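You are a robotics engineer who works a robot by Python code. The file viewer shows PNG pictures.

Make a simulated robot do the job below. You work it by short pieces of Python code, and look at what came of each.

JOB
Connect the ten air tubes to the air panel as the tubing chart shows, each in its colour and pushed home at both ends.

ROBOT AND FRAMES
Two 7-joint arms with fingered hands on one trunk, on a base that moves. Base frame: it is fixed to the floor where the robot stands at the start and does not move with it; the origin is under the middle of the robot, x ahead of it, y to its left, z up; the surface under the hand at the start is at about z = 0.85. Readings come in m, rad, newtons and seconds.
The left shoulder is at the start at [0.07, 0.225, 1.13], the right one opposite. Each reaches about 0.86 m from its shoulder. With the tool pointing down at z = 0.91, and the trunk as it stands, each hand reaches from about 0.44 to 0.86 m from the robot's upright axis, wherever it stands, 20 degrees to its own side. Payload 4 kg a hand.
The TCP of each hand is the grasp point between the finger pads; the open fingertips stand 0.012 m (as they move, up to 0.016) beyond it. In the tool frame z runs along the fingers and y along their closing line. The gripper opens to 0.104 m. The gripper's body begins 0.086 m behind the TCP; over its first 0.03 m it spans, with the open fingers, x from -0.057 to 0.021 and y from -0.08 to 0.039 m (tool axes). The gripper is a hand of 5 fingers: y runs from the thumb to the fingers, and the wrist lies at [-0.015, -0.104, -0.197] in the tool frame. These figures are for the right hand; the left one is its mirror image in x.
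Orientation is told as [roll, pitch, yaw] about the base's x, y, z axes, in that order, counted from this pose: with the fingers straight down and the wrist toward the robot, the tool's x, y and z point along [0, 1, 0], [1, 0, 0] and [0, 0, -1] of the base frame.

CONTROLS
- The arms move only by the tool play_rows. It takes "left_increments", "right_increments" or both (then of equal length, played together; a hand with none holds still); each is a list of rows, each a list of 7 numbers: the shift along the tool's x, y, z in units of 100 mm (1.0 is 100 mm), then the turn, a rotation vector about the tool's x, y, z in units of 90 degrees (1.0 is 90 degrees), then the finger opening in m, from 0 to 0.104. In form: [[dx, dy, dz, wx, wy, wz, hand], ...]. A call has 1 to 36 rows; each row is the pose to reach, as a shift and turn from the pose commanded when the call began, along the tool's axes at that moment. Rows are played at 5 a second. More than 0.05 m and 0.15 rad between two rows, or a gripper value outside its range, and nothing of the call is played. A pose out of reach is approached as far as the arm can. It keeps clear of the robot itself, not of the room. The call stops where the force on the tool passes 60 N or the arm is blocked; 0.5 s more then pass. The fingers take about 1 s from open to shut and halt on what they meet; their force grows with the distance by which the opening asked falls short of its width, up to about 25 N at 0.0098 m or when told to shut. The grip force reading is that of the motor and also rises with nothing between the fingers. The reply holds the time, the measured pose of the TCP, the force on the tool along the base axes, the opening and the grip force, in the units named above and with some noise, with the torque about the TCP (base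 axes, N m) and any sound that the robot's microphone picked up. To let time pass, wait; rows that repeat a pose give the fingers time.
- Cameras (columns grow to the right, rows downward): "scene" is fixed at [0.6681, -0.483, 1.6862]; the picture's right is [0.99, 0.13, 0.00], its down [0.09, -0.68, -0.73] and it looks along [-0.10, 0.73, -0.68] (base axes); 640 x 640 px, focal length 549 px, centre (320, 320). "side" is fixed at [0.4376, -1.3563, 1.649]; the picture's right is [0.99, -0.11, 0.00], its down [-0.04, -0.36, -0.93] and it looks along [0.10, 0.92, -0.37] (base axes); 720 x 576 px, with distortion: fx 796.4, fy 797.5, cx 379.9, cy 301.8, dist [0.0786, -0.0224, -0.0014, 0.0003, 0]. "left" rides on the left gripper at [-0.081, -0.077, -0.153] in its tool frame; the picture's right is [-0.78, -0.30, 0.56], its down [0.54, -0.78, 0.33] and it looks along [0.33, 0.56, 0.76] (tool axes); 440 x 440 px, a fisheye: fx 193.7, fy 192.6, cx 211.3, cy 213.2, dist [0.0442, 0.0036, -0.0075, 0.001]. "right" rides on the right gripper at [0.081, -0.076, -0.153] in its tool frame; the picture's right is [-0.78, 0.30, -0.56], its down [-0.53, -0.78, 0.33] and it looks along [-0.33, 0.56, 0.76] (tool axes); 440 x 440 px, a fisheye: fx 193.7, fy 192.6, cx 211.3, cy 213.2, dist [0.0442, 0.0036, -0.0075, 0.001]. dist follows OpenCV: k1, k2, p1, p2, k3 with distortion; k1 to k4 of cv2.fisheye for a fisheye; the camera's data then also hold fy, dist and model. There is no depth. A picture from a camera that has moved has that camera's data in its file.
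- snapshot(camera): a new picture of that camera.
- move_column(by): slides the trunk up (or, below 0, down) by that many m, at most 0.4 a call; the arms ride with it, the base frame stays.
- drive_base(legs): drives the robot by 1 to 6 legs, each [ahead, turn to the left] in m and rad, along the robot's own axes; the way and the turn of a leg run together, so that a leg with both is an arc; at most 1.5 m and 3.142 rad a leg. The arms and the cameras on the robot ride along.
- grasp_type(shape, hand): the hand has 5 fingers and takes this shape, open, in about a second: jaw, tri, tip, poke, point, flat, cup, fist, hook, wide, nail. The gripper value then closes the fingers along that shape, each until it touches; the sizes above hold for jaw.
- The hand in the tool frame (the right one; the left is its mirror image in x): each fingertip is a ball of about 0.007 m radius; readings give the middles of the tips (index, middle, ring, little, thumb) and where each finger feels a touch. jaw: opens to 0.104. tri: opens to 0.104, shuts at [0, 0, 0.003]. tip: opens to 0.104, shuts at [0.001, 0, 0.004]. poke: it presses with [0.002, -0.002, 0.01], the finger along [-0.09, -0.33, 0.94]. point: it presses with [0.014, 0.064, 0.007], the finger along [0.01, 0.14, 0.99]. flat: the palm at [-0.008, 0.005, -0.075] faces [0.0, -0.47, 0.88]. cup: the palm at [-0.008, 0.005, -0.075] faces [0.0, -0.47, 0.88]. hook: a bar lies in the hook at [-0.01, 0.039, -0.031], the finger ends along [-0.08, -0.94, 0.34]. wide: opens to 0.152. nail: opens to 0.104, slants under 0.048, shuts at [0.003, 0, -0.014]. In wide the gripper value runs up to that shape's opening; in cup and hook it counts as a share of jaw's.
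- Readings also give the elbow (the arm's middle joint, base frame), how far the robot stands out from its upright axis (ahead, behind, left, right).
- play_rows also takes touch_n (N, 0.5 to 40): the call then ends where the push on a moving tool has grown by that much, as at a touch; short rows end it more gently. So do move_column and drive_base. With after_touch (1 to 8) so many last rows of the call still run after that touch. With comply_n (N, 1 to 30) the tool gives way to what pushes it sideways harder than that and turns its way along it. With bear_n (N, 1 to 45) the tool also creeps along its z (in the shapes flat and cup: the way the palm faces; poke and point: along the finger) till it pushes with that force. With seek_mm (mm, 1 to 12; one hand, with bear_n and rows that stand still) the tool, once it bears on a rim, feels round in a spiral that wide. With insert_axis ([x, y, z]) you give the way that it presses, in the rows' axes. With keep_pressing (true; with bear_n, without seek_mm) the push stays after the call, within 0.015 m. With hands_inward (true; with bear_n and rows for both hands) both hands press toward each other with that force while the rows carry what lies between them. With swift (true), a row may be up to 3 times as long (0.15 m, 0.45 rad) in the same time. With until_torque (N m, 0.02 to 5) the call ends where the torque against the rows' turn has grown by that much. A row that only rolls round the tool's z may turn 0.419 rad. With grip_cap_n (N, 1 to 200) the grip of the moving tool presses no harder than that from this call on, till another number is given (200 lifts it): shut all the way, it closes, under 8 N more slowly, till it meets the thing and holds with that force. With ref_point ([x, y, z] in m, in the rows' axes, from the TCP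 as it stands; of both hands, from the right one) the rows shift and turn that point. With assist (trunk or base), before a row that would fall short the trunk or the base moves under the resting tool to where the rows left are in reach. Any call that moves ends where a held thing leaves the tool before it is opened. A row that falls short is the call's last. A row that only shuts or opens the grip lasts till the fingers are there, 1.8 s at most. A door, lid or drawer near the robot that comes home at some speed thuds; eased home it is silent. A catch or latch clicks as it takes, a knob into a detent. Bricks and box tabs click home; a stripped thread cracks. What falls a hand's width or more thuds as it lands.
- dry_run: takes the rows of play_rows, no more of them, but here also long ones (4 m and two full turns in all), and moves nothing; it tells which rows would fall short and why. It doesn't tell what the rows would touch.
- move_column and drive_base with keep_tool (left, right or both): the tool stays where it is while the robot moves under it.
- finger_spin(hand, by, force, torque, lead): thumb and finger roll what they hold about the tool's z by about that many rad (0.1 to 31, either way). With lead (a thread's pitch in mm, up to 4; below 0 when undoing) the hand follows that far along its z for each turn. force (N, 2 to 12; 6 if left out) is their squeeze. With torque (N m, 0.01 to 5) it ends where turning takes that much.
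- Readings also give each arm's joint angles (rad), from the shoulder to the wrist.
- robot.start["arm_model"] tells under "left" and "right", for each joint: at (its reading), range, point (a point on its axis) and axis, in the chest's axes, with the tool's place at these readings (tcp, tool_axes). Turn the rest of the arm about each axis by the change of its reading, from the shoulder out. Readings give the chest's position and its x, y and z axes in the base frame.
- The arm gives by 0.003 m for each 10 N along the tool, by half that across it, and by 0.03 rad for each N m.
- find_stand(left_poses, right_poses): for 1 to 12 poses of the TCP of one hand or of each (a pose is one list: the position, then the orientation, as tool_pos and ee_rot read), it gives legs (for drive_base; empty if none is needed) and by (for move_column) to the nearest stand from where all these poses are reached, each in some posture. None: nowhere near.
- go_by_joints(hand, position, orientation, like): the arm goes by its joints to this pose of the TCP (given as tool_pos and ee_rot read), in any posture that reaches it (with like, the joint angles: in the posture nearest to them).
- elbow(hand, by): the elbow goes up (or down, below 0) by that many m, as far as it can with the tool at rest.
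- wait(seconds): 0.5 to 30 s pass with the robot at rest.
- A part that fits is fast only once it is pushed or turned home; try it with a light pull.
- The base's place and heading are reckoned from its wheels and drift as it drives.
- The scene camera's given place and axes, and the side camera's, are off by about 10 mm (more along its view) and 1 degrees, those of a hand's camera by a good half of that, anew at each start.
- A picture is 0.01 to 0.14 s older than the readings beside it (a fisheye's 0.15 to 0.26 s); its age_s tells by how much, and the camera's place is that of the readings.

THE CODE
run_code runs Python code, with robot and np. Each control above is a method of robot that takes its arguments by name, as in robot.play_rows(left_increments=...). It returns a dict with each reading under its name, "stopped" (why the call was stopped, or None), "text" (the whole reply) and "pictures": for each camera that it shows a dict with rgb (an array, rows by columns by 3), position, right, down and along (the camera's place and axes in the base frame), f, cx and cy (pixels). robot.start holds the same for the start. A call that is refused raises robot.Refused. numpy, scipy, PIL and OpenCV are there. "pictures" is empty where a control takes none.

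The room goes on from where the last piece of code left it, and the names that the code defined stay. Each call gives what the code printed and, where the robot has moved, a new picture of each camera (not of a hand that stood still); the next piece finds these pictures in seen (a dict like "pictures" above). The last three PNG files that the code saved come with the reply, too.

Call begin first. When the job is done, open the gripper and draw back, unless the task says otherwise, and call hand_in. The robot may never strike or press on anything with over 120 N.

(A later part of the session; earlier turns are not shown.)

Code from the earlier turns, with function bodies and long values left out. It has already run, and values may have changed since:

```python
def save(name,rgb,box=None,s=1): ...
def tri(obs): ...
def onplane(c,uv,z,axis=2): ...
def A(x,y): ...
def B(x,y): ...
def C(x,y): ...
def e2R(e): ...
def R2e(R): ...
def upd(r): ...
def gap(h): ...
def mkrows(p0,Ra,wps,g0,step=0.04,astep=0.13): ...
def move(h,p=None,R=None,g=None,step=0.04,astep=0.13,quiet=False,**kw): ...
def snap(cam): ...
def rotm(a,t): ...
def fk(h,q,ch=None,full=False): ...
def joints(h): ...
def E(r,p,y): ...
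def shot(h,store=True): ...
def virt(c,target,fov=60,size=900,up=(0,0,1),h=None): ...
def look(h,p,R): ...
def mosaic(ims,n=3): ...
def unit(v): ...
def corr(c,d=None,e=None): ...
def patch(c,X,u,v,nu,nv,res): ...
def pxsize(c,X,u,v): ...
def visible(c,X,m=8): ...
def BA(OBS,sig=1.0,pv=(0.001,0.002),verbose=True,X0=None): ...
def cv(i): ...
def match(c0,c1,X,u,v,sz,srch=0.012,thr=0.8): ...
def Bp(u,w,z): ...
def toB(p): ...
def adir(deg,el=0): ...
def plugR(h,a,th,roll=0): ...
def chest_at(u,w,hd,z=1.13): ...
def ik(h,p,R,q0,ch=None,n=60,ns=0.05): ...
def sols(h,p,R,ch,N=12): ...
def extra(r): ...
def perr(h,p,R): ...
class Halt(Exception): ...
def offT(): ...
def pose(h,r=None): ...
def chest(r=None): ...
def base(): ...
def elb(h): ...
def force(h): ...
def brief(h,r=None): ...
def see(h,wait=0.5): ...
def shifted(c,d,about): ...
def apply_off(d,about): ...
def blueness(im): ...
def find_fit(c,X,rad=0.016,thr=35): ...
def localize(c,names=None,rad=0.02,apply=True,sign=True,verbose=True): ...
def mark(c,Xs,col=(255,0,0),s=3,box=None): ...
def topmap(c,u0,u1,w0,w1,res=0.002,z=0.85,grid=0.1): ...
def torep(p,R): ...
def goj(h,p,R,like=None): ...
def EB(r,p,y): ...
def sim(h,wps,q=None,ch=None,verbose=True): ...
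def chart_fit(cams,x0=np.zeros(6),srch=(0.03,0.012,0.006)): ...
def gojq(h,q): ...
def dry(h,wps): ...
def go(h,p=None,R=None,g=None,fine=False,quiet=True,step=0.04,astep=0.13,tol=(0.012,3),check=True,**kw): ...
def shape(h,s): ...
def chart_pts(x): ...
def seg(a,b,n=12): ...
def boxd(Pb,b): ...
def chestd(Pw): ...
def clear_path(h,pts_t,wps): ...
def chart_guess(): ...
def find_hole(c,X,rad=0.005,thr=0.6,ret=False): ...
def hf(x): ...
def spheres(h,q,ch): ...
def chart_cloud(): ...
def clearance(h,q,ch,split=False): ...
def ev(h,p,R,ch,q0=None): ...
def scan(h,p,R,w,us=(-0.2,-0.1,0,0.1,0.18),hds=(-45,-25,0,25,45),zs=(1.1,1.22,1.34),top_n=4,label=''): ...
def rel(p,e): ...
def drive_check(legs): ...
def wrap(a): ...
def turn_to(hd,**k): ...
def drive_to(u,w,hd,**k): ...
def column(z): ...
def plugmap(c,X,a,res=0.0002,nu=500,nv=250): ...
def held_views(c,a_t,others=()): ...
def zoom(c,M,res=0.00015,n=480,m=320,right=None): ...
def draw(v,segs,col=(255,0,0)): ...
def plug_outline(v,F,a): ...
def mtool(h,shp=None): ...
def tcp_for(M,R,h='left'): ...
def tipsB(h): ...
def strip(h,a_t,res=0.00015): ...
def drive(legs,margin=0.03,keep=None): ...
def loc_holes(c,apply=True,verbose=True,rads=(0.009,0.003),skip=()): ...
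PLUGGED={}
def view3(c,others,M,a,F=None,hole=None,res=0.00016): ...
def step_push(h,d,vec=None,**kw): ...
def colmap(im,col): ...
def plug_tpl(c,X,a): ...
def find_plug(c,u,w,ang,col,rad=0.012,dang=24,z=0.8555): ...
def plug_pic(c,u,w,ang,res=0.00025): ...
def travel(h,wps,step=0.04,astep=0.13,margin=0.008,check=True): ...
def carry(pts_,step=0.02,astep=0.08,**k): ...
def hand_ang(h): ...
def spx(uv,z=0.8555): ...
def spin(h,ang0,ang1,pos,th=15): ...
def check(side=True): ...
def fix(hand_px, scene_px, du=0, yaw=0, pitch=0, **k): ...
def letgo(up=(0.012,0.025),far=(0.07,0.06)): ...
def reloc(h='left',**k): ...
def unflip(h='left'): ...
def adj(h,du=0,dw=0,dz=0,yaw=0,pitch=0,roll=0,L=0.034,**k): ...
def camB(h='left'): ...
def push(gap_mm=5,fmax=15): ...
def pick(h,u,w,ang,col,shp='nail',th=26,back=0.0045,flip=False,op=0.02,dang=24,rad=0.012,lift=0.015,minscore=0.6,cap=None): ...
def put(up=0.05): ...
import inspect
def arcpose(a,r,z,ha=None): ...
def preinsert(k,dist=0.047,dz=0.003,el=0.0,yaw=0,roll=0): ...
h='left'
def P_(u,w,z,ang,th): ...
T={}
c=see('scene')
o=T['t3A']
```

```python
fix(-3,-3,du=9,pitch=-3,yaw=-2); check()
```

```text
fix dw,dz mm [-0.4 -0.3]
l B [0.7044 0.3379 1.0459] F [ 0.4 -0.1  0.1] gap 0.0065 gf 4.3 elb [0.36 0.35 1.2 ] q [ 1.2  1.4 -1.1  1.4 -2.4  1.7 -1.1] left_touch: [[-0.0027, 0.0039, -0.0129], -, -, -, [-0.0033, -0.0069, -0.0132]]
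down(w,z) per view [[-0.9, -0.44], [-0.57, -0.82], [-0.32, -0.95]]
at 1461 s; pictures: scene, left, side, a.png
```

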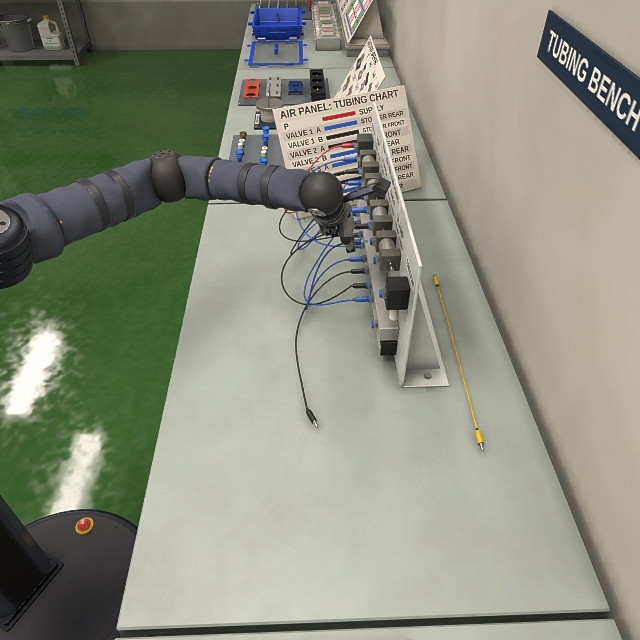

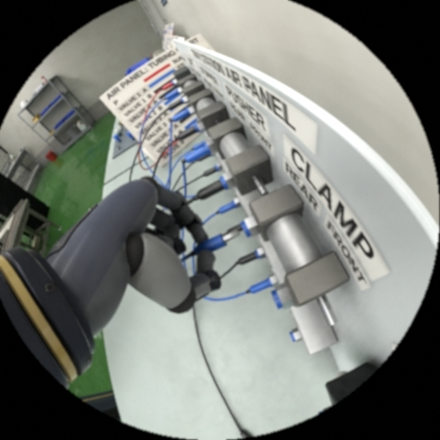

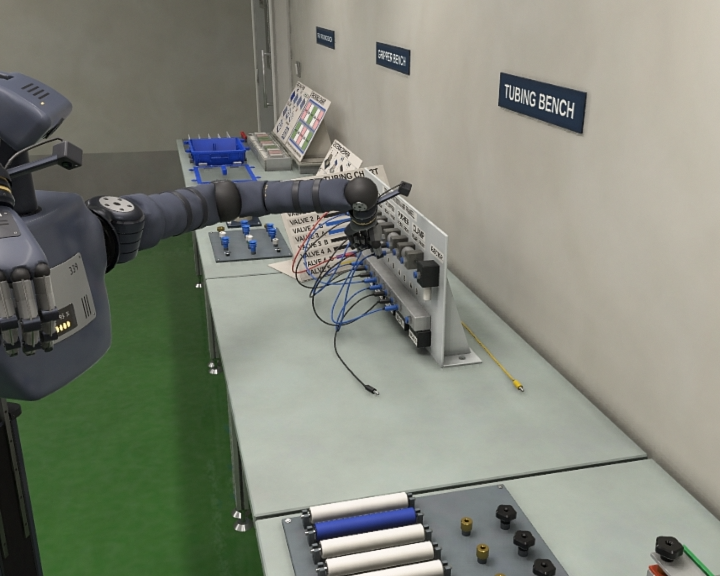

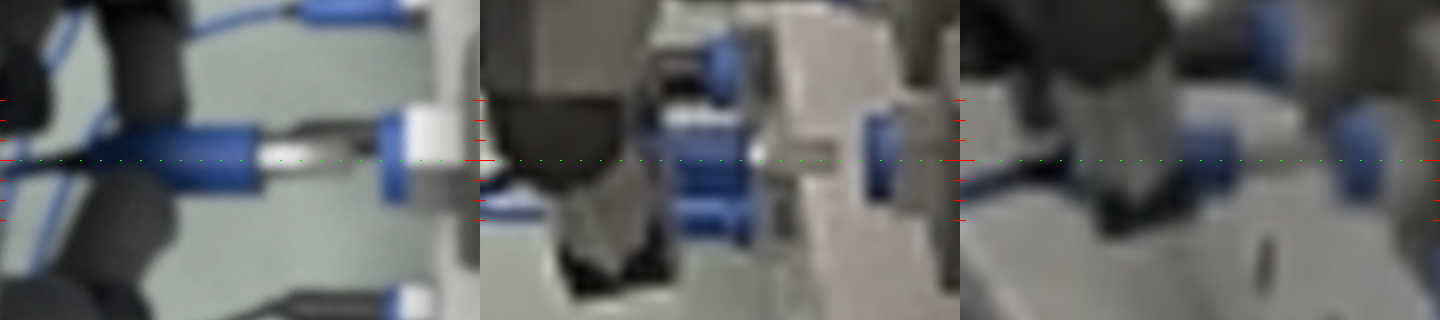

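```python
push(4.5); letgo(far=(0.07,0.07)); print(PLUGGED); brief('left')
```

```text
3:0/0/0 5:0/0/-0 7:0/0/-1 9:1/-0/-1 11:3/0/-0 13:4/0/-1 15:4/0/0 17:4/-0/-0 19:6/-0/-0 21:8/-1/0 23:11/-1/0 25:12/-1/1 27:10/0/2 heard: snap 29:13/-0/0 31:16/-0/-1
pull -13 -8 -5 -2 -0 2 2 4
{'1A': 'blue', '1B': 'black', '2A': 'black', 'P': 'red', 'SUP': 'red', '2B': 'blue', 'LR': 'blue', 'LF': 'black', 'SR': 'blue', 'SF': 'black', '3A': 'blue', '3B': 'black', '4A': 'black', '4B': 'blue', 'PR': 'blue', 'PF': 'black', 'CR': 'blue'}
l B [0.6537 0.339  1.1155] F [-0.1  0.3  0.2] gap 0.0168 gf 0.0 elb [0.32 0.38 1.22] q [ 1.3  1.5 -1.   1.6 -2.3  1.9 -1.1]
at 1484 s; pictures: scene, left, side, a.png
```

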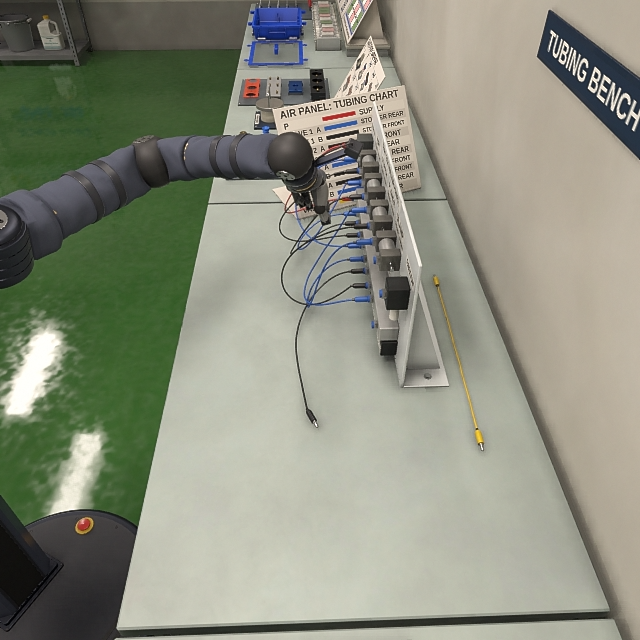

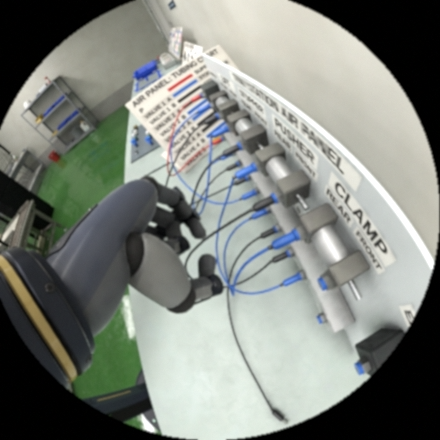

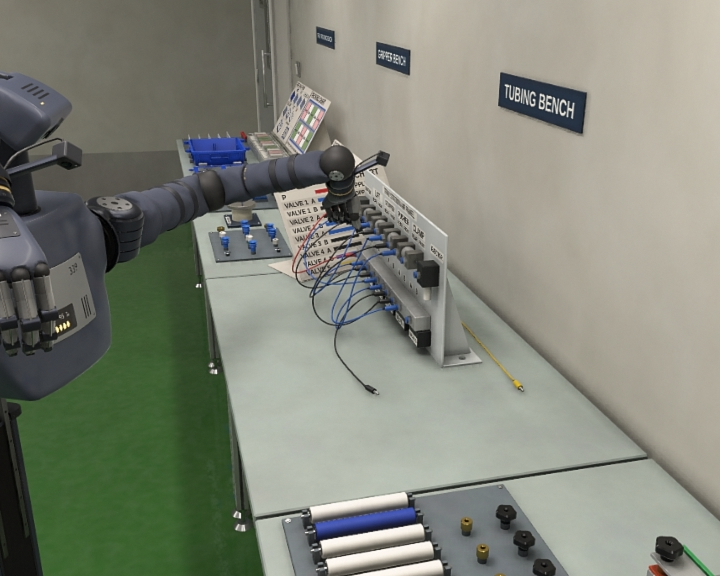

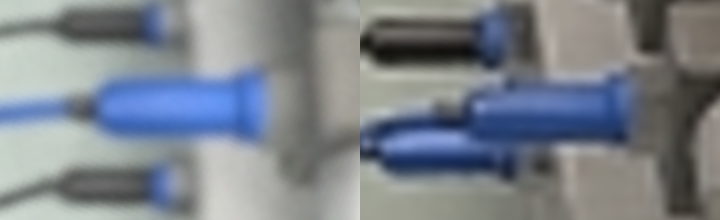

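```python
c=see('scene'); u,w=spx((479,436)); YO=find_plug(c,u,w,-92,'yellow',0.012,12); print(YO)
for st in [(0.064,-0.107,-29,1.2),(0.064,-0.107,-29,1.14),(0.09,-0.121,-29,1.2),(0.064,-0.107,-40,1.2)]:
    print(st)
    for k,(p,R) in {'y0':P_(0.922,-0.006,0.856,-92,0),'y10':P_(0.922,-0.006,0.856,-92,10),'y10look':P_(0.923,0.029,0.9,-92,10),'y0look':P_(0.923,0.029,0.9,-92,0),'a':P_(0.88,-0.15,0.875,-95,5),'b':P_(0.78,-0.24,0.875,-100,5),'c':P_(0.62,-0.25,0.875,-100,5)}.items():
        q,e,mg,cl=ev(h,p,R,chest_at(*st)); print('  ',k,'e %.3f mg %.2f'%(e,mg),cl,np.round(q,1))
t=np.array([0.935,0.46]); path=np.array([(0.922,-0.006),(0.90,-0.15),(0.80,-0.24),(0.62,-0.25),(0.515,-0.19),(0.43,-0.18)]); L=0.465
for a,b in zip(path[:-1],path[1:]):
    for s in np.linspace(0,1,30):
        x=a+(b-a)*s; d=t-x; n=np.linalg.norm(d)
        if n>L: t=x+d/n*L
    print(b,np.round(t,3),'ang %.0f'%np.degrees(np.arctan2(*(t-b)[::-1])))
```

```text
(0.922530567770062, -0.005592770350816975, -93.0, 0.9706832766532898)
(0.064, -0.107, -29, 1.2)
   y0 e 0.000 mg 0.57 (0.002, 'table', 0.034, 'panel', 15) [ 1.3  0.8 -1.7  0.8 -1.9  0.7 -2.4]
   y10 e 0.000 mg 0.42 (0.002, 'table', 0.009, 'panel', 15) [ 1.3  0.8 -1.6  0.8 -1.7  0.6 -2.6]
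   y10look e 0.000 mg 0.37 (0.046, 'table', -0.016, 'panel', 15) [ 1.3  0.9 -1.6  0.8 -1.7  0.7 -2.6]
   y0look e 0.000 mg 0.50 (0.046, 'table', 0.003, 'panel', 15) [ 1.4  0.9 -1.7  0.9 -1.9  0.8 -2.5]
   a e 0.000 mg 0.82 (0.021, 'table', 0.074, 'table', 7) [ 1.4  0.7 -1.7  1.  -2.   0.8 -2.1]
   b e 0.000 mg 0.60 (0.021, 'table', 0.074, 'table', 7) [ 1.4  0.6 -1.8  1.3 -2.3  0.9 -1.8]
   c e 0.000 mg 0.38 (0.021, 'table', 0.074, 'table', 7) [ 1.4  0.7 -1.8  1.9 -2.5  1.3 -1.3]
(0.064, -0.107, -29, 1.14)
   y0 e 0.000 mg 0.57 (0.002, 'table', 0.031, 'panel', 15) [ 1.4  0.9 -1.7  0.9 -1.9  0.8 -2.4]
   y10 e 0.000 mg 0.48 (0.002, 'table', 0.005, 'panel', 15) [ 1.4  0.9 -1.6  0.9 -1.8  0.7 -2.5]
   y10look e 0.000 mg 0.39 (0.046, 'table', -0.016, 'panel', 15) [ 1.4  1.  -1.6  0.9 -1.7  0.8 -2.6]
   y0look e 0.000 mg 0.48 (0.046, 'table', 0.002, 'panel', 15) [ 1.5  1.  -1.7  0.9 -1.9  0.9 -2.5]
   a e 0.000 mg 0.84 (0.021, 'table', 0.074, 'table', 7) [ 1.5  0.7 -1.7  1.  -2.   0.9 -2.1]
   b e 0.000 mg 0.68 (0.021, 'table', 0.074, 'table', 7) [ 1.5  0.7 -1.8  1.4 -2.2  1.  -1.8]
   c e 0.000 mg 0.51 (0.021, 'table', 0.074, 'table', 7) [ 1.6  0.7 -1.8  1.9 -2.3  1.3 -1.4]
(0.09, -0.121, -29, 1.2)
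   y0 e 0.000 mg 0.71 (0.002, 'table', 0.029, 'panel', 15) [ 1.3  0.9 -1.7  1.  -2.   0.7 -2.3]
   y10 e 0.000 mg 0.59 (0.002, 'table', 0.003, 'panel', 15) [ 1.3  1.  -1.6  1.  -1.8  0.6 -2.4]
   y10look e 0.000 mg 0.49 (0.046, 'table', -0.019, 'panel', 15) [ 1.3  1.1 -1.6  1.  -1.8  0.7 -2.5]
   y0look e 0.000 mg 0.61 (0.046, 'table', -0.001, 'panel', 15) [ 1.4  1.  -1.7  1.1 -2.   0.8 -2.4]
   a e 0.000 mg 0.72 (0.021, 'table', 0.074, 'table', 7) [ 1.4  0.8 -1.7  1.2 -2.1  0.8 -2. ]
   b e 0.000 mg 0.53 (0.021, 'table', 0.074, 'table', 7) [ 1.4  0.7 -1.8  1.5 -2.3  1.  -1.7]
   c e 0.000 mg 0.34 (0.021, 'table', 0.074, 'table', 7) [ 1.4  0.7 -1.9  2.  -2.5  1.3 -1.3]
(0.064, -0.107, -40, 1.2)
   y0 e 0.000 mg 0.69 (0.002, 'table', 0.03, 'panel', 15) [ 1.3  1.1 -1.6  1.  -2.   0.7 -2.3]
   y10 e 0.000 mg 0.55 (0.002, 'table', 0.005, 'panel', 15) [ 1.2  1.2 -1.6  1.  -1.8  0.6 -2.5]
   y10look e 0.000 mg 0.44 (0.046, 'table', -0.018, 'panel', 15) [ 1.2  1.3 -1.5  1.  -1.7  0.6 -2.6]
   y0look e 0.000 mg 0.57 (0.046, 'table', 0.001, 'panel', 15) [ 1.3  1.3 -1.6  1.1 -1.9  0.7 -2.4]
   a e 0.000 mg 0.72 (0.021, 'table', 0.074, 'table', 7) [ 1.3  1.  -1.7  1.2 -2.1  0.8 -2. ]
   b e 0.000 mg 0.51 (0.021, 'table', 0.074, 'table', 7) [ 1.3  1.  -1.7  1.5 -2.3  1.  -1.7]
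   c e 0.000 mg 0.31 (0.021, 'table', 0.074, 'table', 7) [ 1.3  1.  -1.8  2.  -2.6  1.3 -1.3]
[ 0.9  -0.15] [0.928 0.314] ang 87
[ 0.8  -0.24] [0.912 0.211] ang 76
[ 0.62 -0.25] [0.877 0.138] ang 56
[ 0.515 -0.19 ] [0.861 0.121] ang 42
[ 0.43 -0.18] [0.813 0.083] ang 35
at 1484 s; pictures: none, as the robot has not moved
```

```python
go('left',g=0.02)
travel('left',[(Bp(0.61,0.22,1.11),plugR('left',adir(-20),28)),(Bp(0.62,0.0,1.0),plugR('left',adir(-60),12)),(Bp(0.66,-0.08,0.96),plugR('left',adir(-80),0))])
drive([(0.12,0)]); turn_to(-40); brief('left'); print(chest()[0][2])
wps=[P_(0.88,-0.10,0.93,-92,-4),P_(0.922,-0.02,0.92,-92,-4),P_(0.922,0.012,0.90,-92,-4),P_(0.922,-0.002,0.857,-92,-4),P_(0.91,-0.15,0.88,-92,-4),P_(0.87,-0.29,0.89,-92,-4),P_(0.76,-0.31,0.89,-95,-4),P_(0.62,-0.28,0.89,-95,-4)]
print(dry('left',wps)); q=joints('left')
for p,R in wps:
    q,e,mg,cl=ev('left',p,R,chest(),q); print(np.round(toB(p),2),'e %.3f mg %.2f'%(e,mg),cl,np.round(q,1))
```

```text
base [  0.064  -0.109 -29.135] 
base [  0.07   -0.106 -39.563] 
l B [ 0.7469 -0.265   0.9608] F [0.7 0.3 0.8] gap 0.0206 gf 0.2 elb [0.58 0.05 1.16] q [ 1.3  0.8 -1.4  1.6 -2.4  1.5 -1.7]
1.2211
every row is in reach
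[ 0.88 -0.1   0.92] e 0.000 mg 0.66 (0.076, 'table', 0.107, 'panel', 14) [ 1.4  1.1 -1.7  1.3 -2.2  1.  -2.1]
[ 0.92 -0.02  0.91] e 0.000 mg 0.70 (0.066, 'table', 0.051, 'panel', 15) [ 1.4  1.1 -1.7  1.1 -2.1  0.8 -2.3]
[0.92 0.02 0.89] e 0.000 mg 0.66 (0.046, 'table', 0.025, 'panel', 15) [ 1.3  1.2 -1.6  1.1 -2.   0.8 -2.3]
[0.92 0.   0.84] e 0.000 mg 0.72 (0.003, 'table', 0.039, 'panel', 15) [ 1.2  1.1 -1.7  1.  -2.   0.7 -2.3]
[ 0.91 -0.15  0.87] e 0.000 mg 0.74 (0.026, 'table', 0.082, 'table', 7) [ 1.4  0.8 -1.8  0.9 -2.1  0.9 -2.1]
[ 0.87 -0.29  0.88] e 0.000 mg 0.75 (0.029, 'rollers', 0.044, 'rollers', 7) [ 1.4  0.5 -1.8  0.8 -2.1  1.  -1.9]
[ 0.76 -0.31  0.88] e 0.000 mg 0.59 (0.013, 'rollers', 0.03, 'rollers', 7) [ 1.5  0.6 -1.9  1.3 -2.3  1.2 -1.6]
[ 0.62 -0.28  0.88] e 0.000 mg 0.49 (0.037, 'table', 0.053, 'rollers', 7) [ 1.5  0.7 -1.9  1.9 -2.4  1.5 -1.2]
at 1491 s; pictures: scene, right, left, side
```

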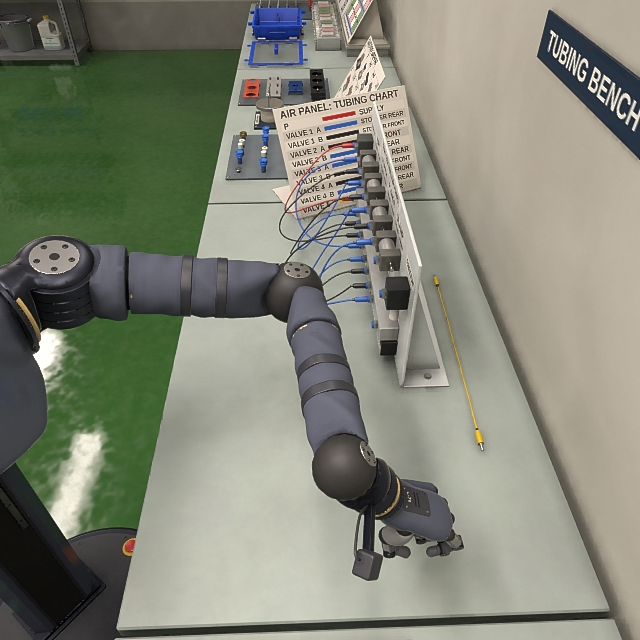

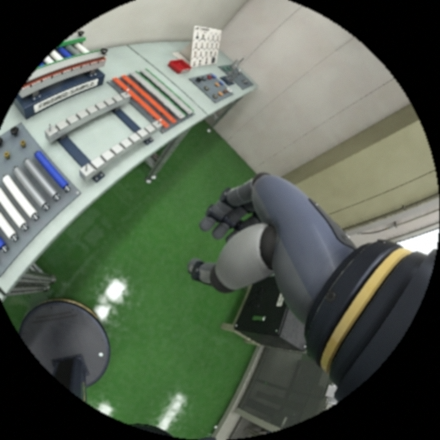

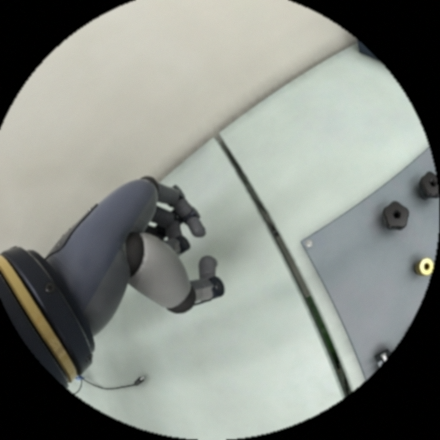

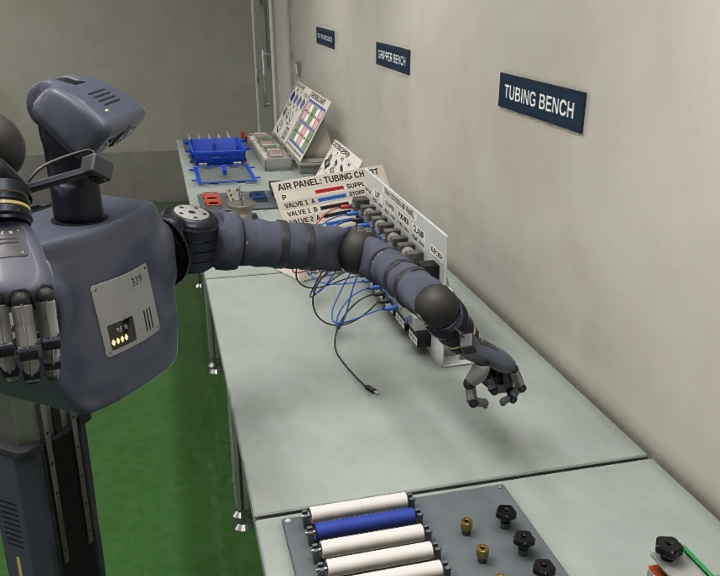

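```python
for wp in wps[:3]:
    travel('left',[wp],step=0.025); brief('left'); print(clearance('left',joints('left'),chest()))
c=see('left'); o=find_plug(c,YO[0],YO[1],YO[2],'yellow',0.012,12); print(o); save('a.png',plug_pic(c,*o[:3]),s=2)
```

```text
l B [ 0.8783 -0.0962  0.9182] F [-0.6 -0.8 -1.2] gap 0.0206 gf 0.1 elb [0.57 0.13 1.16] q [ 1.2  1.1 -1.4  1.3 -2.3  1.1 -2.1]
(0.077, 'table', 0.108, 'panel', 14)
l B [ 0.9248 -0.0132  0.906 ] F [-0.5  0.5  0.3] gap 0.0206 gf 0.1 elb [0.56 0.15 1.17] q [ 1.2  1.1 -1.4  1.1 -2.2  0.9 -2.4]
(0.065, 'table', 0.05, 'panel', 15)
l B [0.9198 0.0149 0.8848] F [ 0.5 -0.2  1.1] gap 0.0206 gf 0.1 elb [0.55 0.16 1.16] q [ 1.1  1.2 -1.4  1.1 -2.1  0.8 -2.4]
(0.044, 'table', 0.026, 'panel', 15)
(0.9182831384946223, -0.0025663294460352253, -92.0, 0.9881641268730164)
at 1496 s; pictures: scene, left, side, a.png
```

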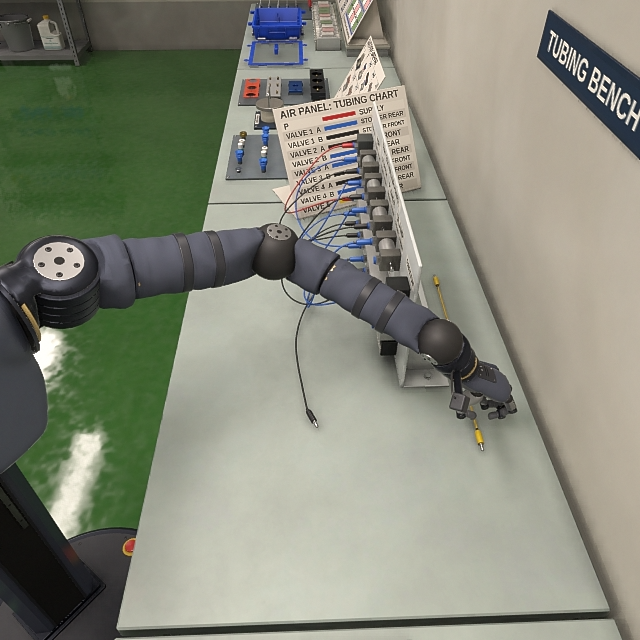

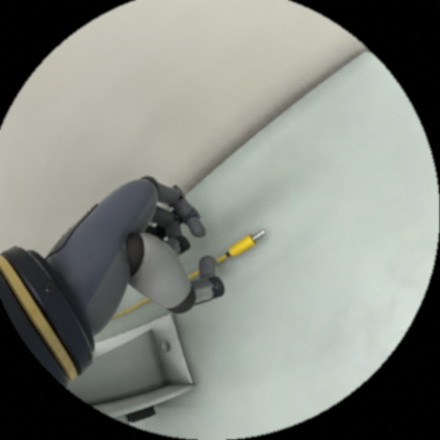

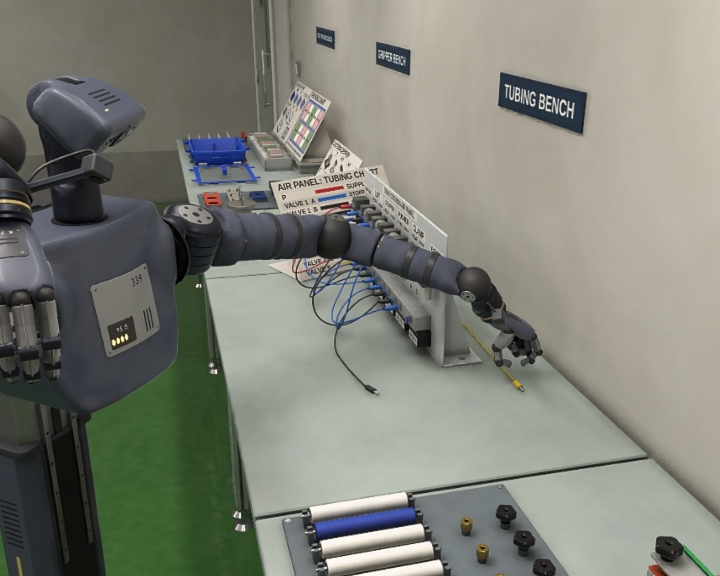

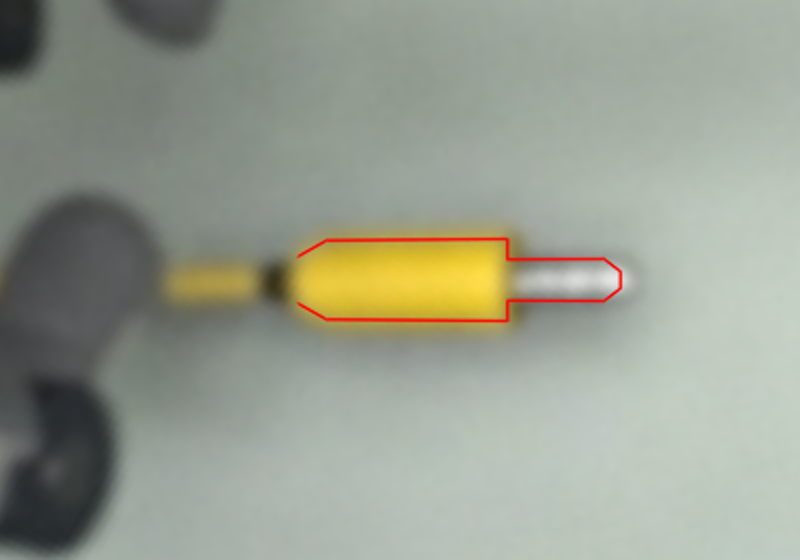

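```python
src=inspect.getsource(pick).replace("minscore=0.6,cap=None):","minscore=0.6,cap=None,lk=0.035):").replace("-a*0.035","-a*lk")
exec(src)
pick('left',o[0],o[1],o[2],'yellow',th=-3,lk=0.015); brief('left')
```

```text
plug at [ 0.917  -0.0037] -92.0 score 0.99
tips z [0.8577 0.8592] ['left_touch: [[-0.0056, 0.0128, -0.0074], -, -, -, -]']
gap 0.0074 0.0071 gf 6.0
l B [0.9167 0.004  0.856 ] F [-0.3 -0.2 -0.5] gap 0.0071 gf 6.0 elb [0.56 0.16 1.15] q [ 1.1  1.1 -1.4  1.  -2.1  0.8 -2.3] left_touch: [[-0.0028, 0.0049, -0.0141], -, -, -, [-0.0034, -0.0061, -0.0145]]
at 1509 s; pictures: scene, left, side, pk.png
```

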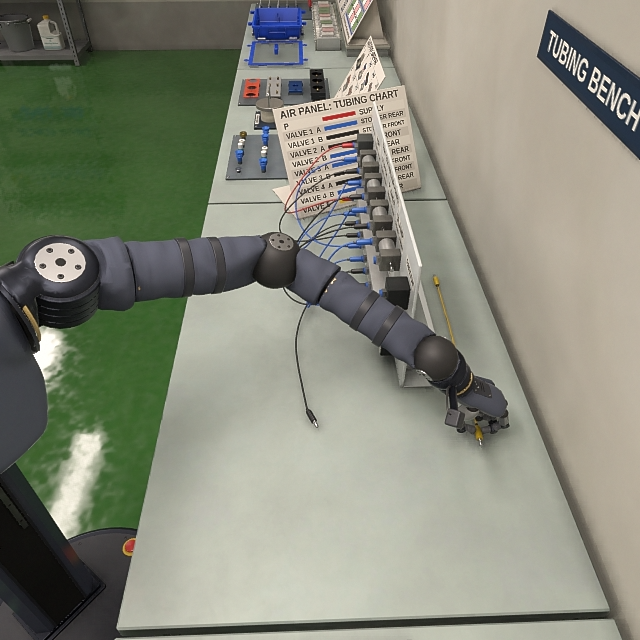

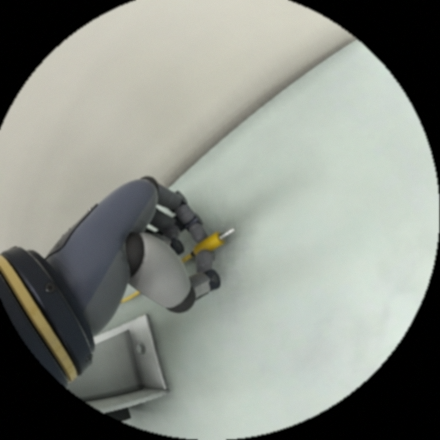

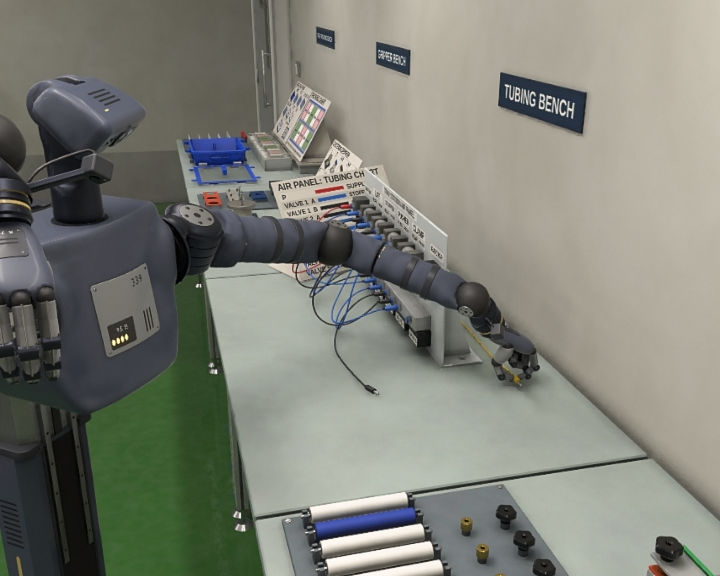

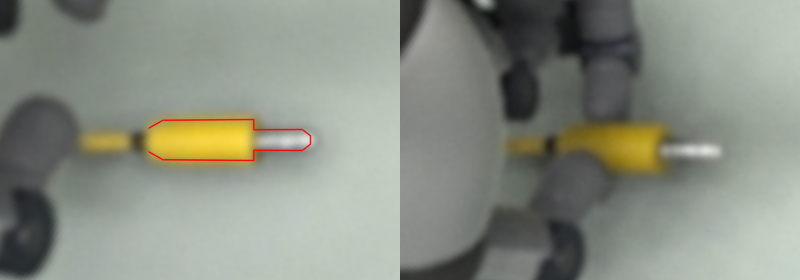

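```python
carry([(0.925,-0.15,0.885,-92),(0.885,-0.29,0.90,-92),(0.77,-0.31,0.905,-97),(0.62,-0.28,0.895,-100)]); brief('left')
```

```text
l B [ 0.6208 -0.2763  0.8811] F [ 1.1  0.3 -1. ] gap 0.0072 gf 6.3 elb [0.58 0.05 1.13] q [ 1.2  0.8 -1.5  1.9 -2.6  1.6 -1.5] left_touch: [[-0.003, 0.0045, -0.0129], -, -, -, [-0.0036, -0.0057, -0.0144]]
at 1515 s; pictures: scene, left, side
```

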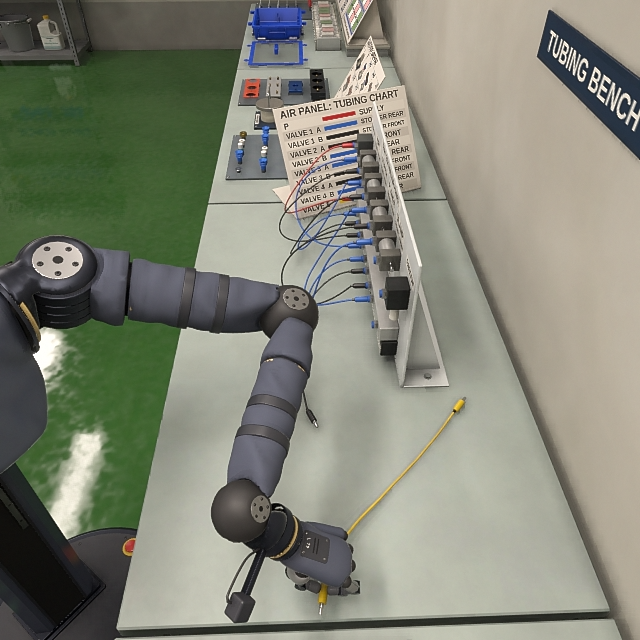

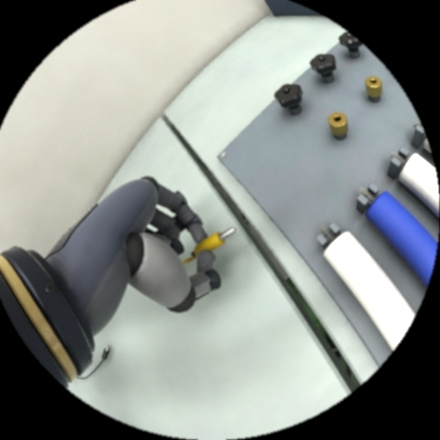

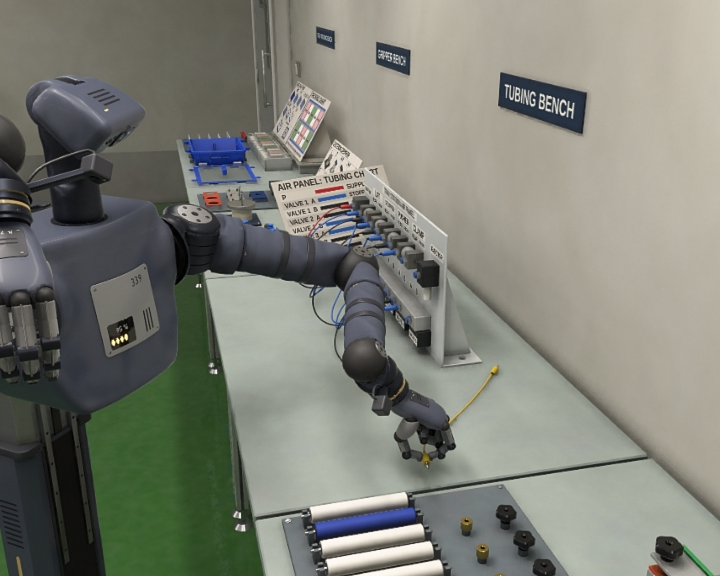

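```python
carry([(0.60,-0.25,0.885,-98)])
turn_to(-29,keep='left'); drive([(-0.125,0)],keep='left'); brief('left')
carry([(0.50,-0.25,0.88,-100),(0.41,-0.25,0.875,-100)]); brief('left')
M=put(); print(M)
c=see('scene'); save('a.png',topmap(c,0.32,1.0,-0.3,0.4,0.001))
```

```text
base [  0.066  -0.108 -29.135] 
base [ -0.039  -0.05  -29.479] 
l B [ 0.5994 -0.2558  0.874 ] F [ 0.7 -0.7  0.1] gap 0.0069 gf 6.6 elb [0.44 0.07 1.12] q [ 1.2  0.4 -1.5  1.3 -2.5  1.3 -1.7] left_touch: [[-0.0028, 0.0048, -0.0133], -, -, -, [-0.0028, -0.0059, -0.0146]]
l B [ 0.409  -0.2448  0.8594] F [-0.3 -0.6  0.3] gap 0.0069 gf 5.9 elb [0.44 0.06 1.11] q [ 1.2  0.4 -1.7  1.9 -2.6  1.7 -1.3] left_touch: [[-0.0029, 0.0052, -0.0133], -, -, -, [-0.003, -0.0059, -0.0143]]
[ 0.4082 -0.2486  0.8586]
at 1528 s; pictures: scene, right, left, side, a.png
```

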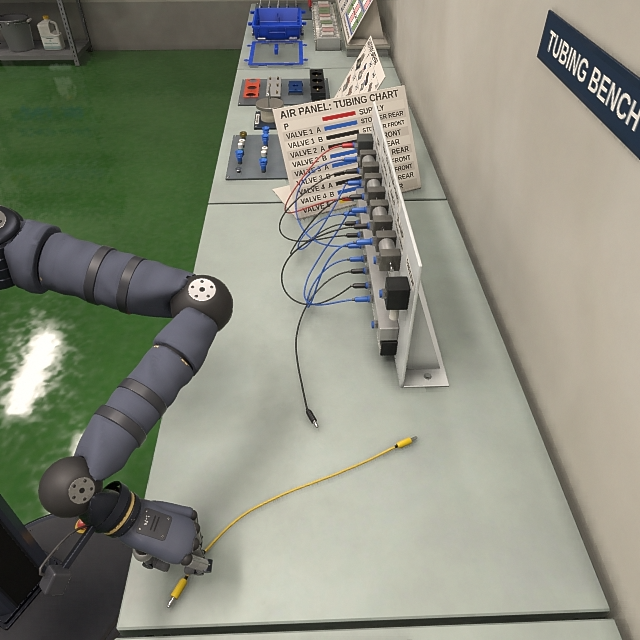

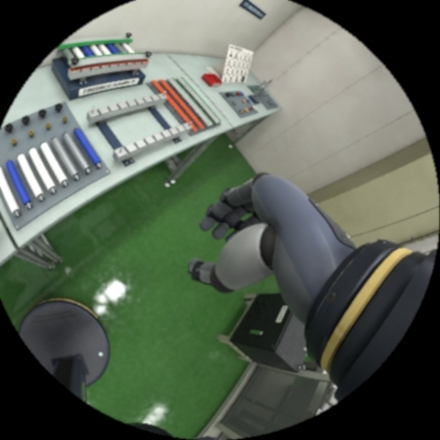

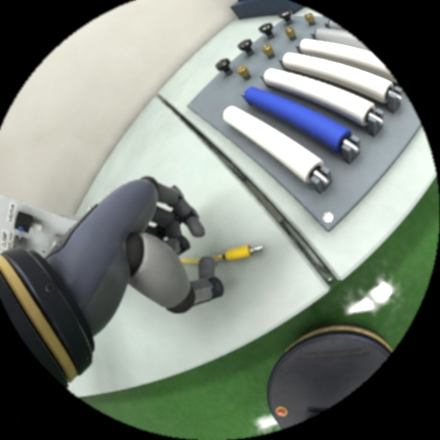

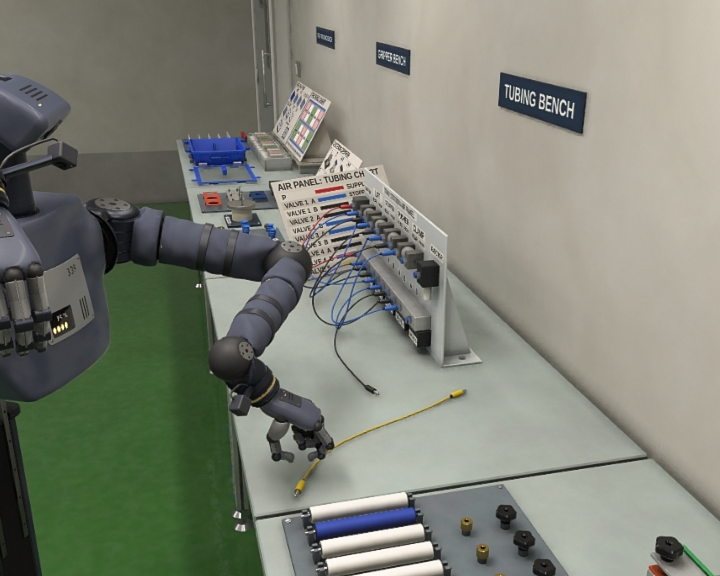

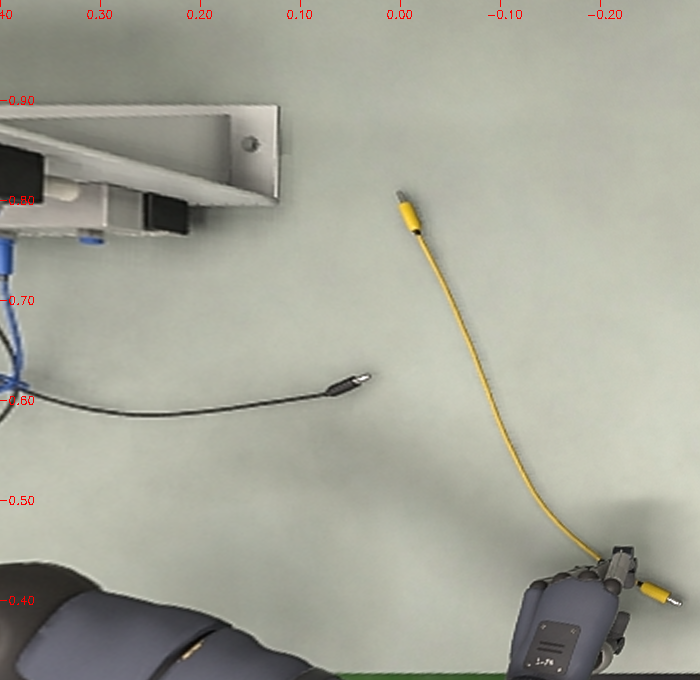

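```python
travel('left',[(Bp(0.50,-0.12,0.97),plugR('left',adir(-50),12)),(Bp(0.58,0.08,1.0),plugR('left',adir(0),26))])
travel('left',[(Bp(0.60,0.15,1.0),plugR('left',adir(-10),30))])
c=see('left'); save('a.png',c['rgb'],s=2); loc_holes(c); c=see('left'); loc_holes(c); print(base())
c=see('scene'); o=find_plug(c,0.783,-0.01,23,'yellow',0.012,18); print(o)
wps=[P_(0.75,-0.02,0.9,o[2],26),P_(o[0],o[1],0.856,o[2],26)]; print(dry('left',wps)); sim('left',wps)
```

```text
loc_holes: only 1
loc_holes: only 1
[ -0.0385  -0.0496 -29.4786]
(0.7826462273357523, -0.01431217403429301, 27.0, 0.9622027277946472)
left hand would fall short: row 3, 4 (row 3: the arm is stretched; short by 0.021 m and 0.052 rad; no clear posture reaches the last pose from here; it does with the base 0.1 m ahead and 0.0 to the left and the trunk moved by -0.15; with assist the robot looks for a place from which the rows are in reach)
[ 0.75 -0.02  0.89] err 0.021 margin 0.00 q [ 1.3  0.  -1.9  0.  -1.9  1.6 -0.5] elb [0.43 0.   1.15] wr [ 0.69 -0.15  1.06]
[ 0.79 -0.01  0.84] err 0.059 margin 0.00 q [ 1.3  0.1 -1.9  0.  -1.9  1.5 -0.4] elb [0.44 0.03 1.14] wr [ 0.68 -0.12  1.03]
at 1534 s; pictures: scene, left, side, a.png
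```

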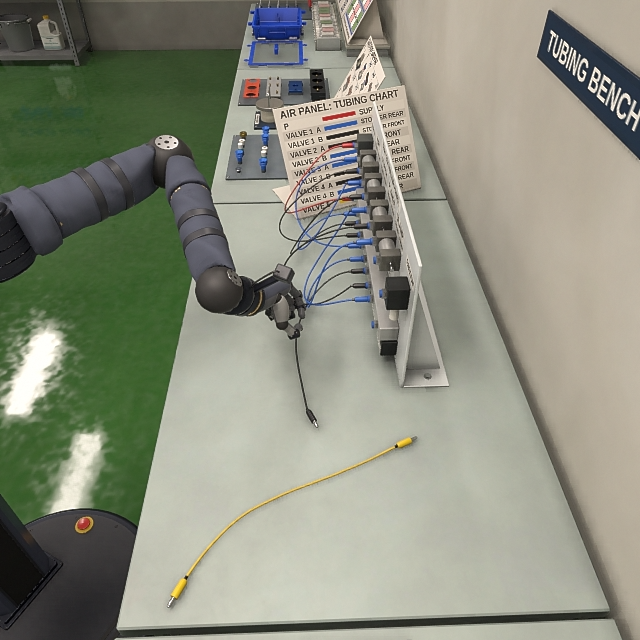

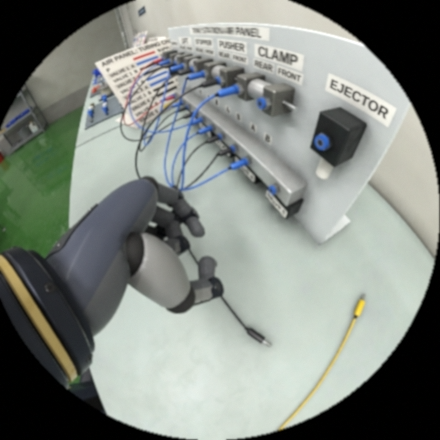

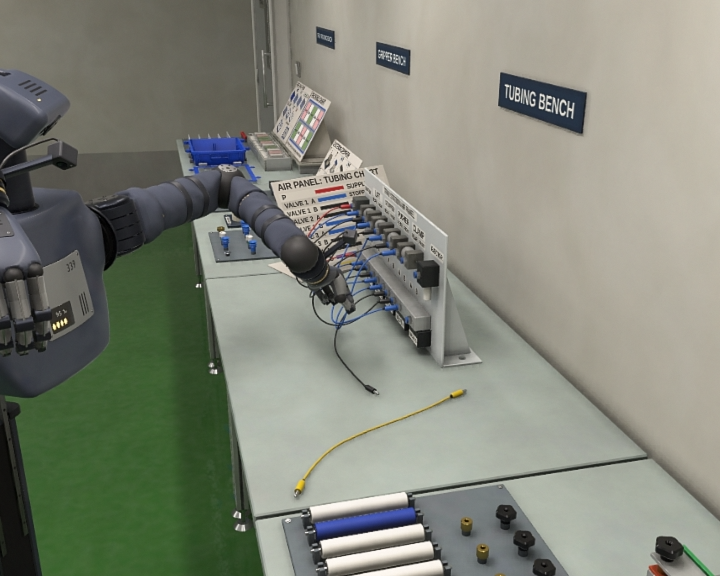

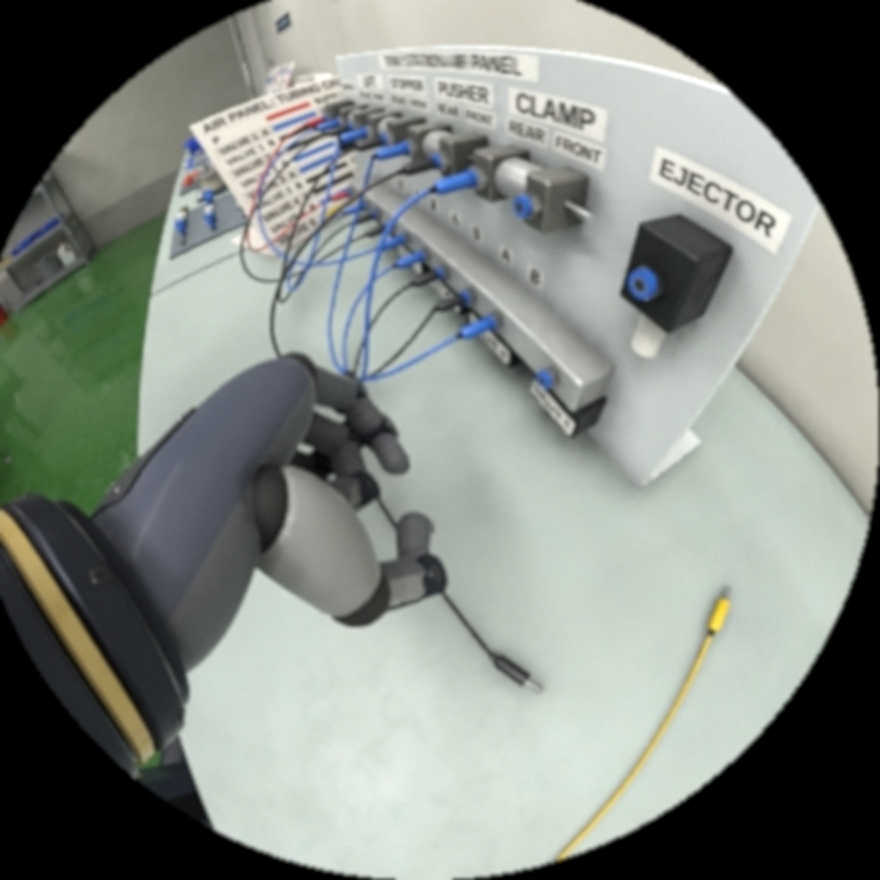

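```python
travel('left',[(Bp(0.68,0.02,0.96),plugR('left',adir(15),28))])
drive([(0.125,0)],keep='left'); brief('left')
wps=[P_(0.75,-0.02,0.9,o[2],29),P_(o[0],o[1],0.856,o[2],29)]; print(dry('left',wps)); sim('left',wps)
pick('left',o[0],o[1],o[2],'yellow',th=29); brief('left')
```

```text
base [  0.066  -0.106 -29.536] 
l B [0.6772 0.019  0.9601] F [0.6 0.4 0. ] gap 0.0213 gf 0.0 elb [0.54 0.18 1.23] q [ 1.6  1.  -1.9  1.9 -2.   2.   0.3]
every row is in reach
[ 0.75 -0.02  0.89] err 0.000 margin 0.20 q [ 1.5  0.6 -2.1  1.2 -1.8  1.8  0.3] elb [0.57 0.07 1.2 ] wr [ 0.7  -0.16  1.05]
[ 0.79 -0.01  0.84] err 0.000 margin 0.33 q [ 1.4  0.5 -2.   1.  -1.9  1.7  0.1] elb [0.56 0.05 1.16] wr [ 0.74 -0.15  1.01]
plug at [ 0.778  -0.0149] 25.0 score 0.97
tips z [0.858  0.8595] ['left_touch: [[0.003, 0.02, -0.008], -, -, -, [0.0021, -0.0208, -0.0069]]']
gap 0.0082 0.0062 gf 3.1
l B [ 0.778  -0.0151  0.8576] F [ 0.2  0.2 -0.3] gap 0.0062 gf 3.1 elb [0.57 0.06 1.18] q [ 1.4  0.6 -2.1  1.1 -1.9  1.7  0.2] left_touch: [[-0.0029, 0.0039, -0.0131], -, -, -, [-0.0024, -0.0068, -0.0135]]
at 1549 s; pictures: scene, right, left, side, pk.png
```

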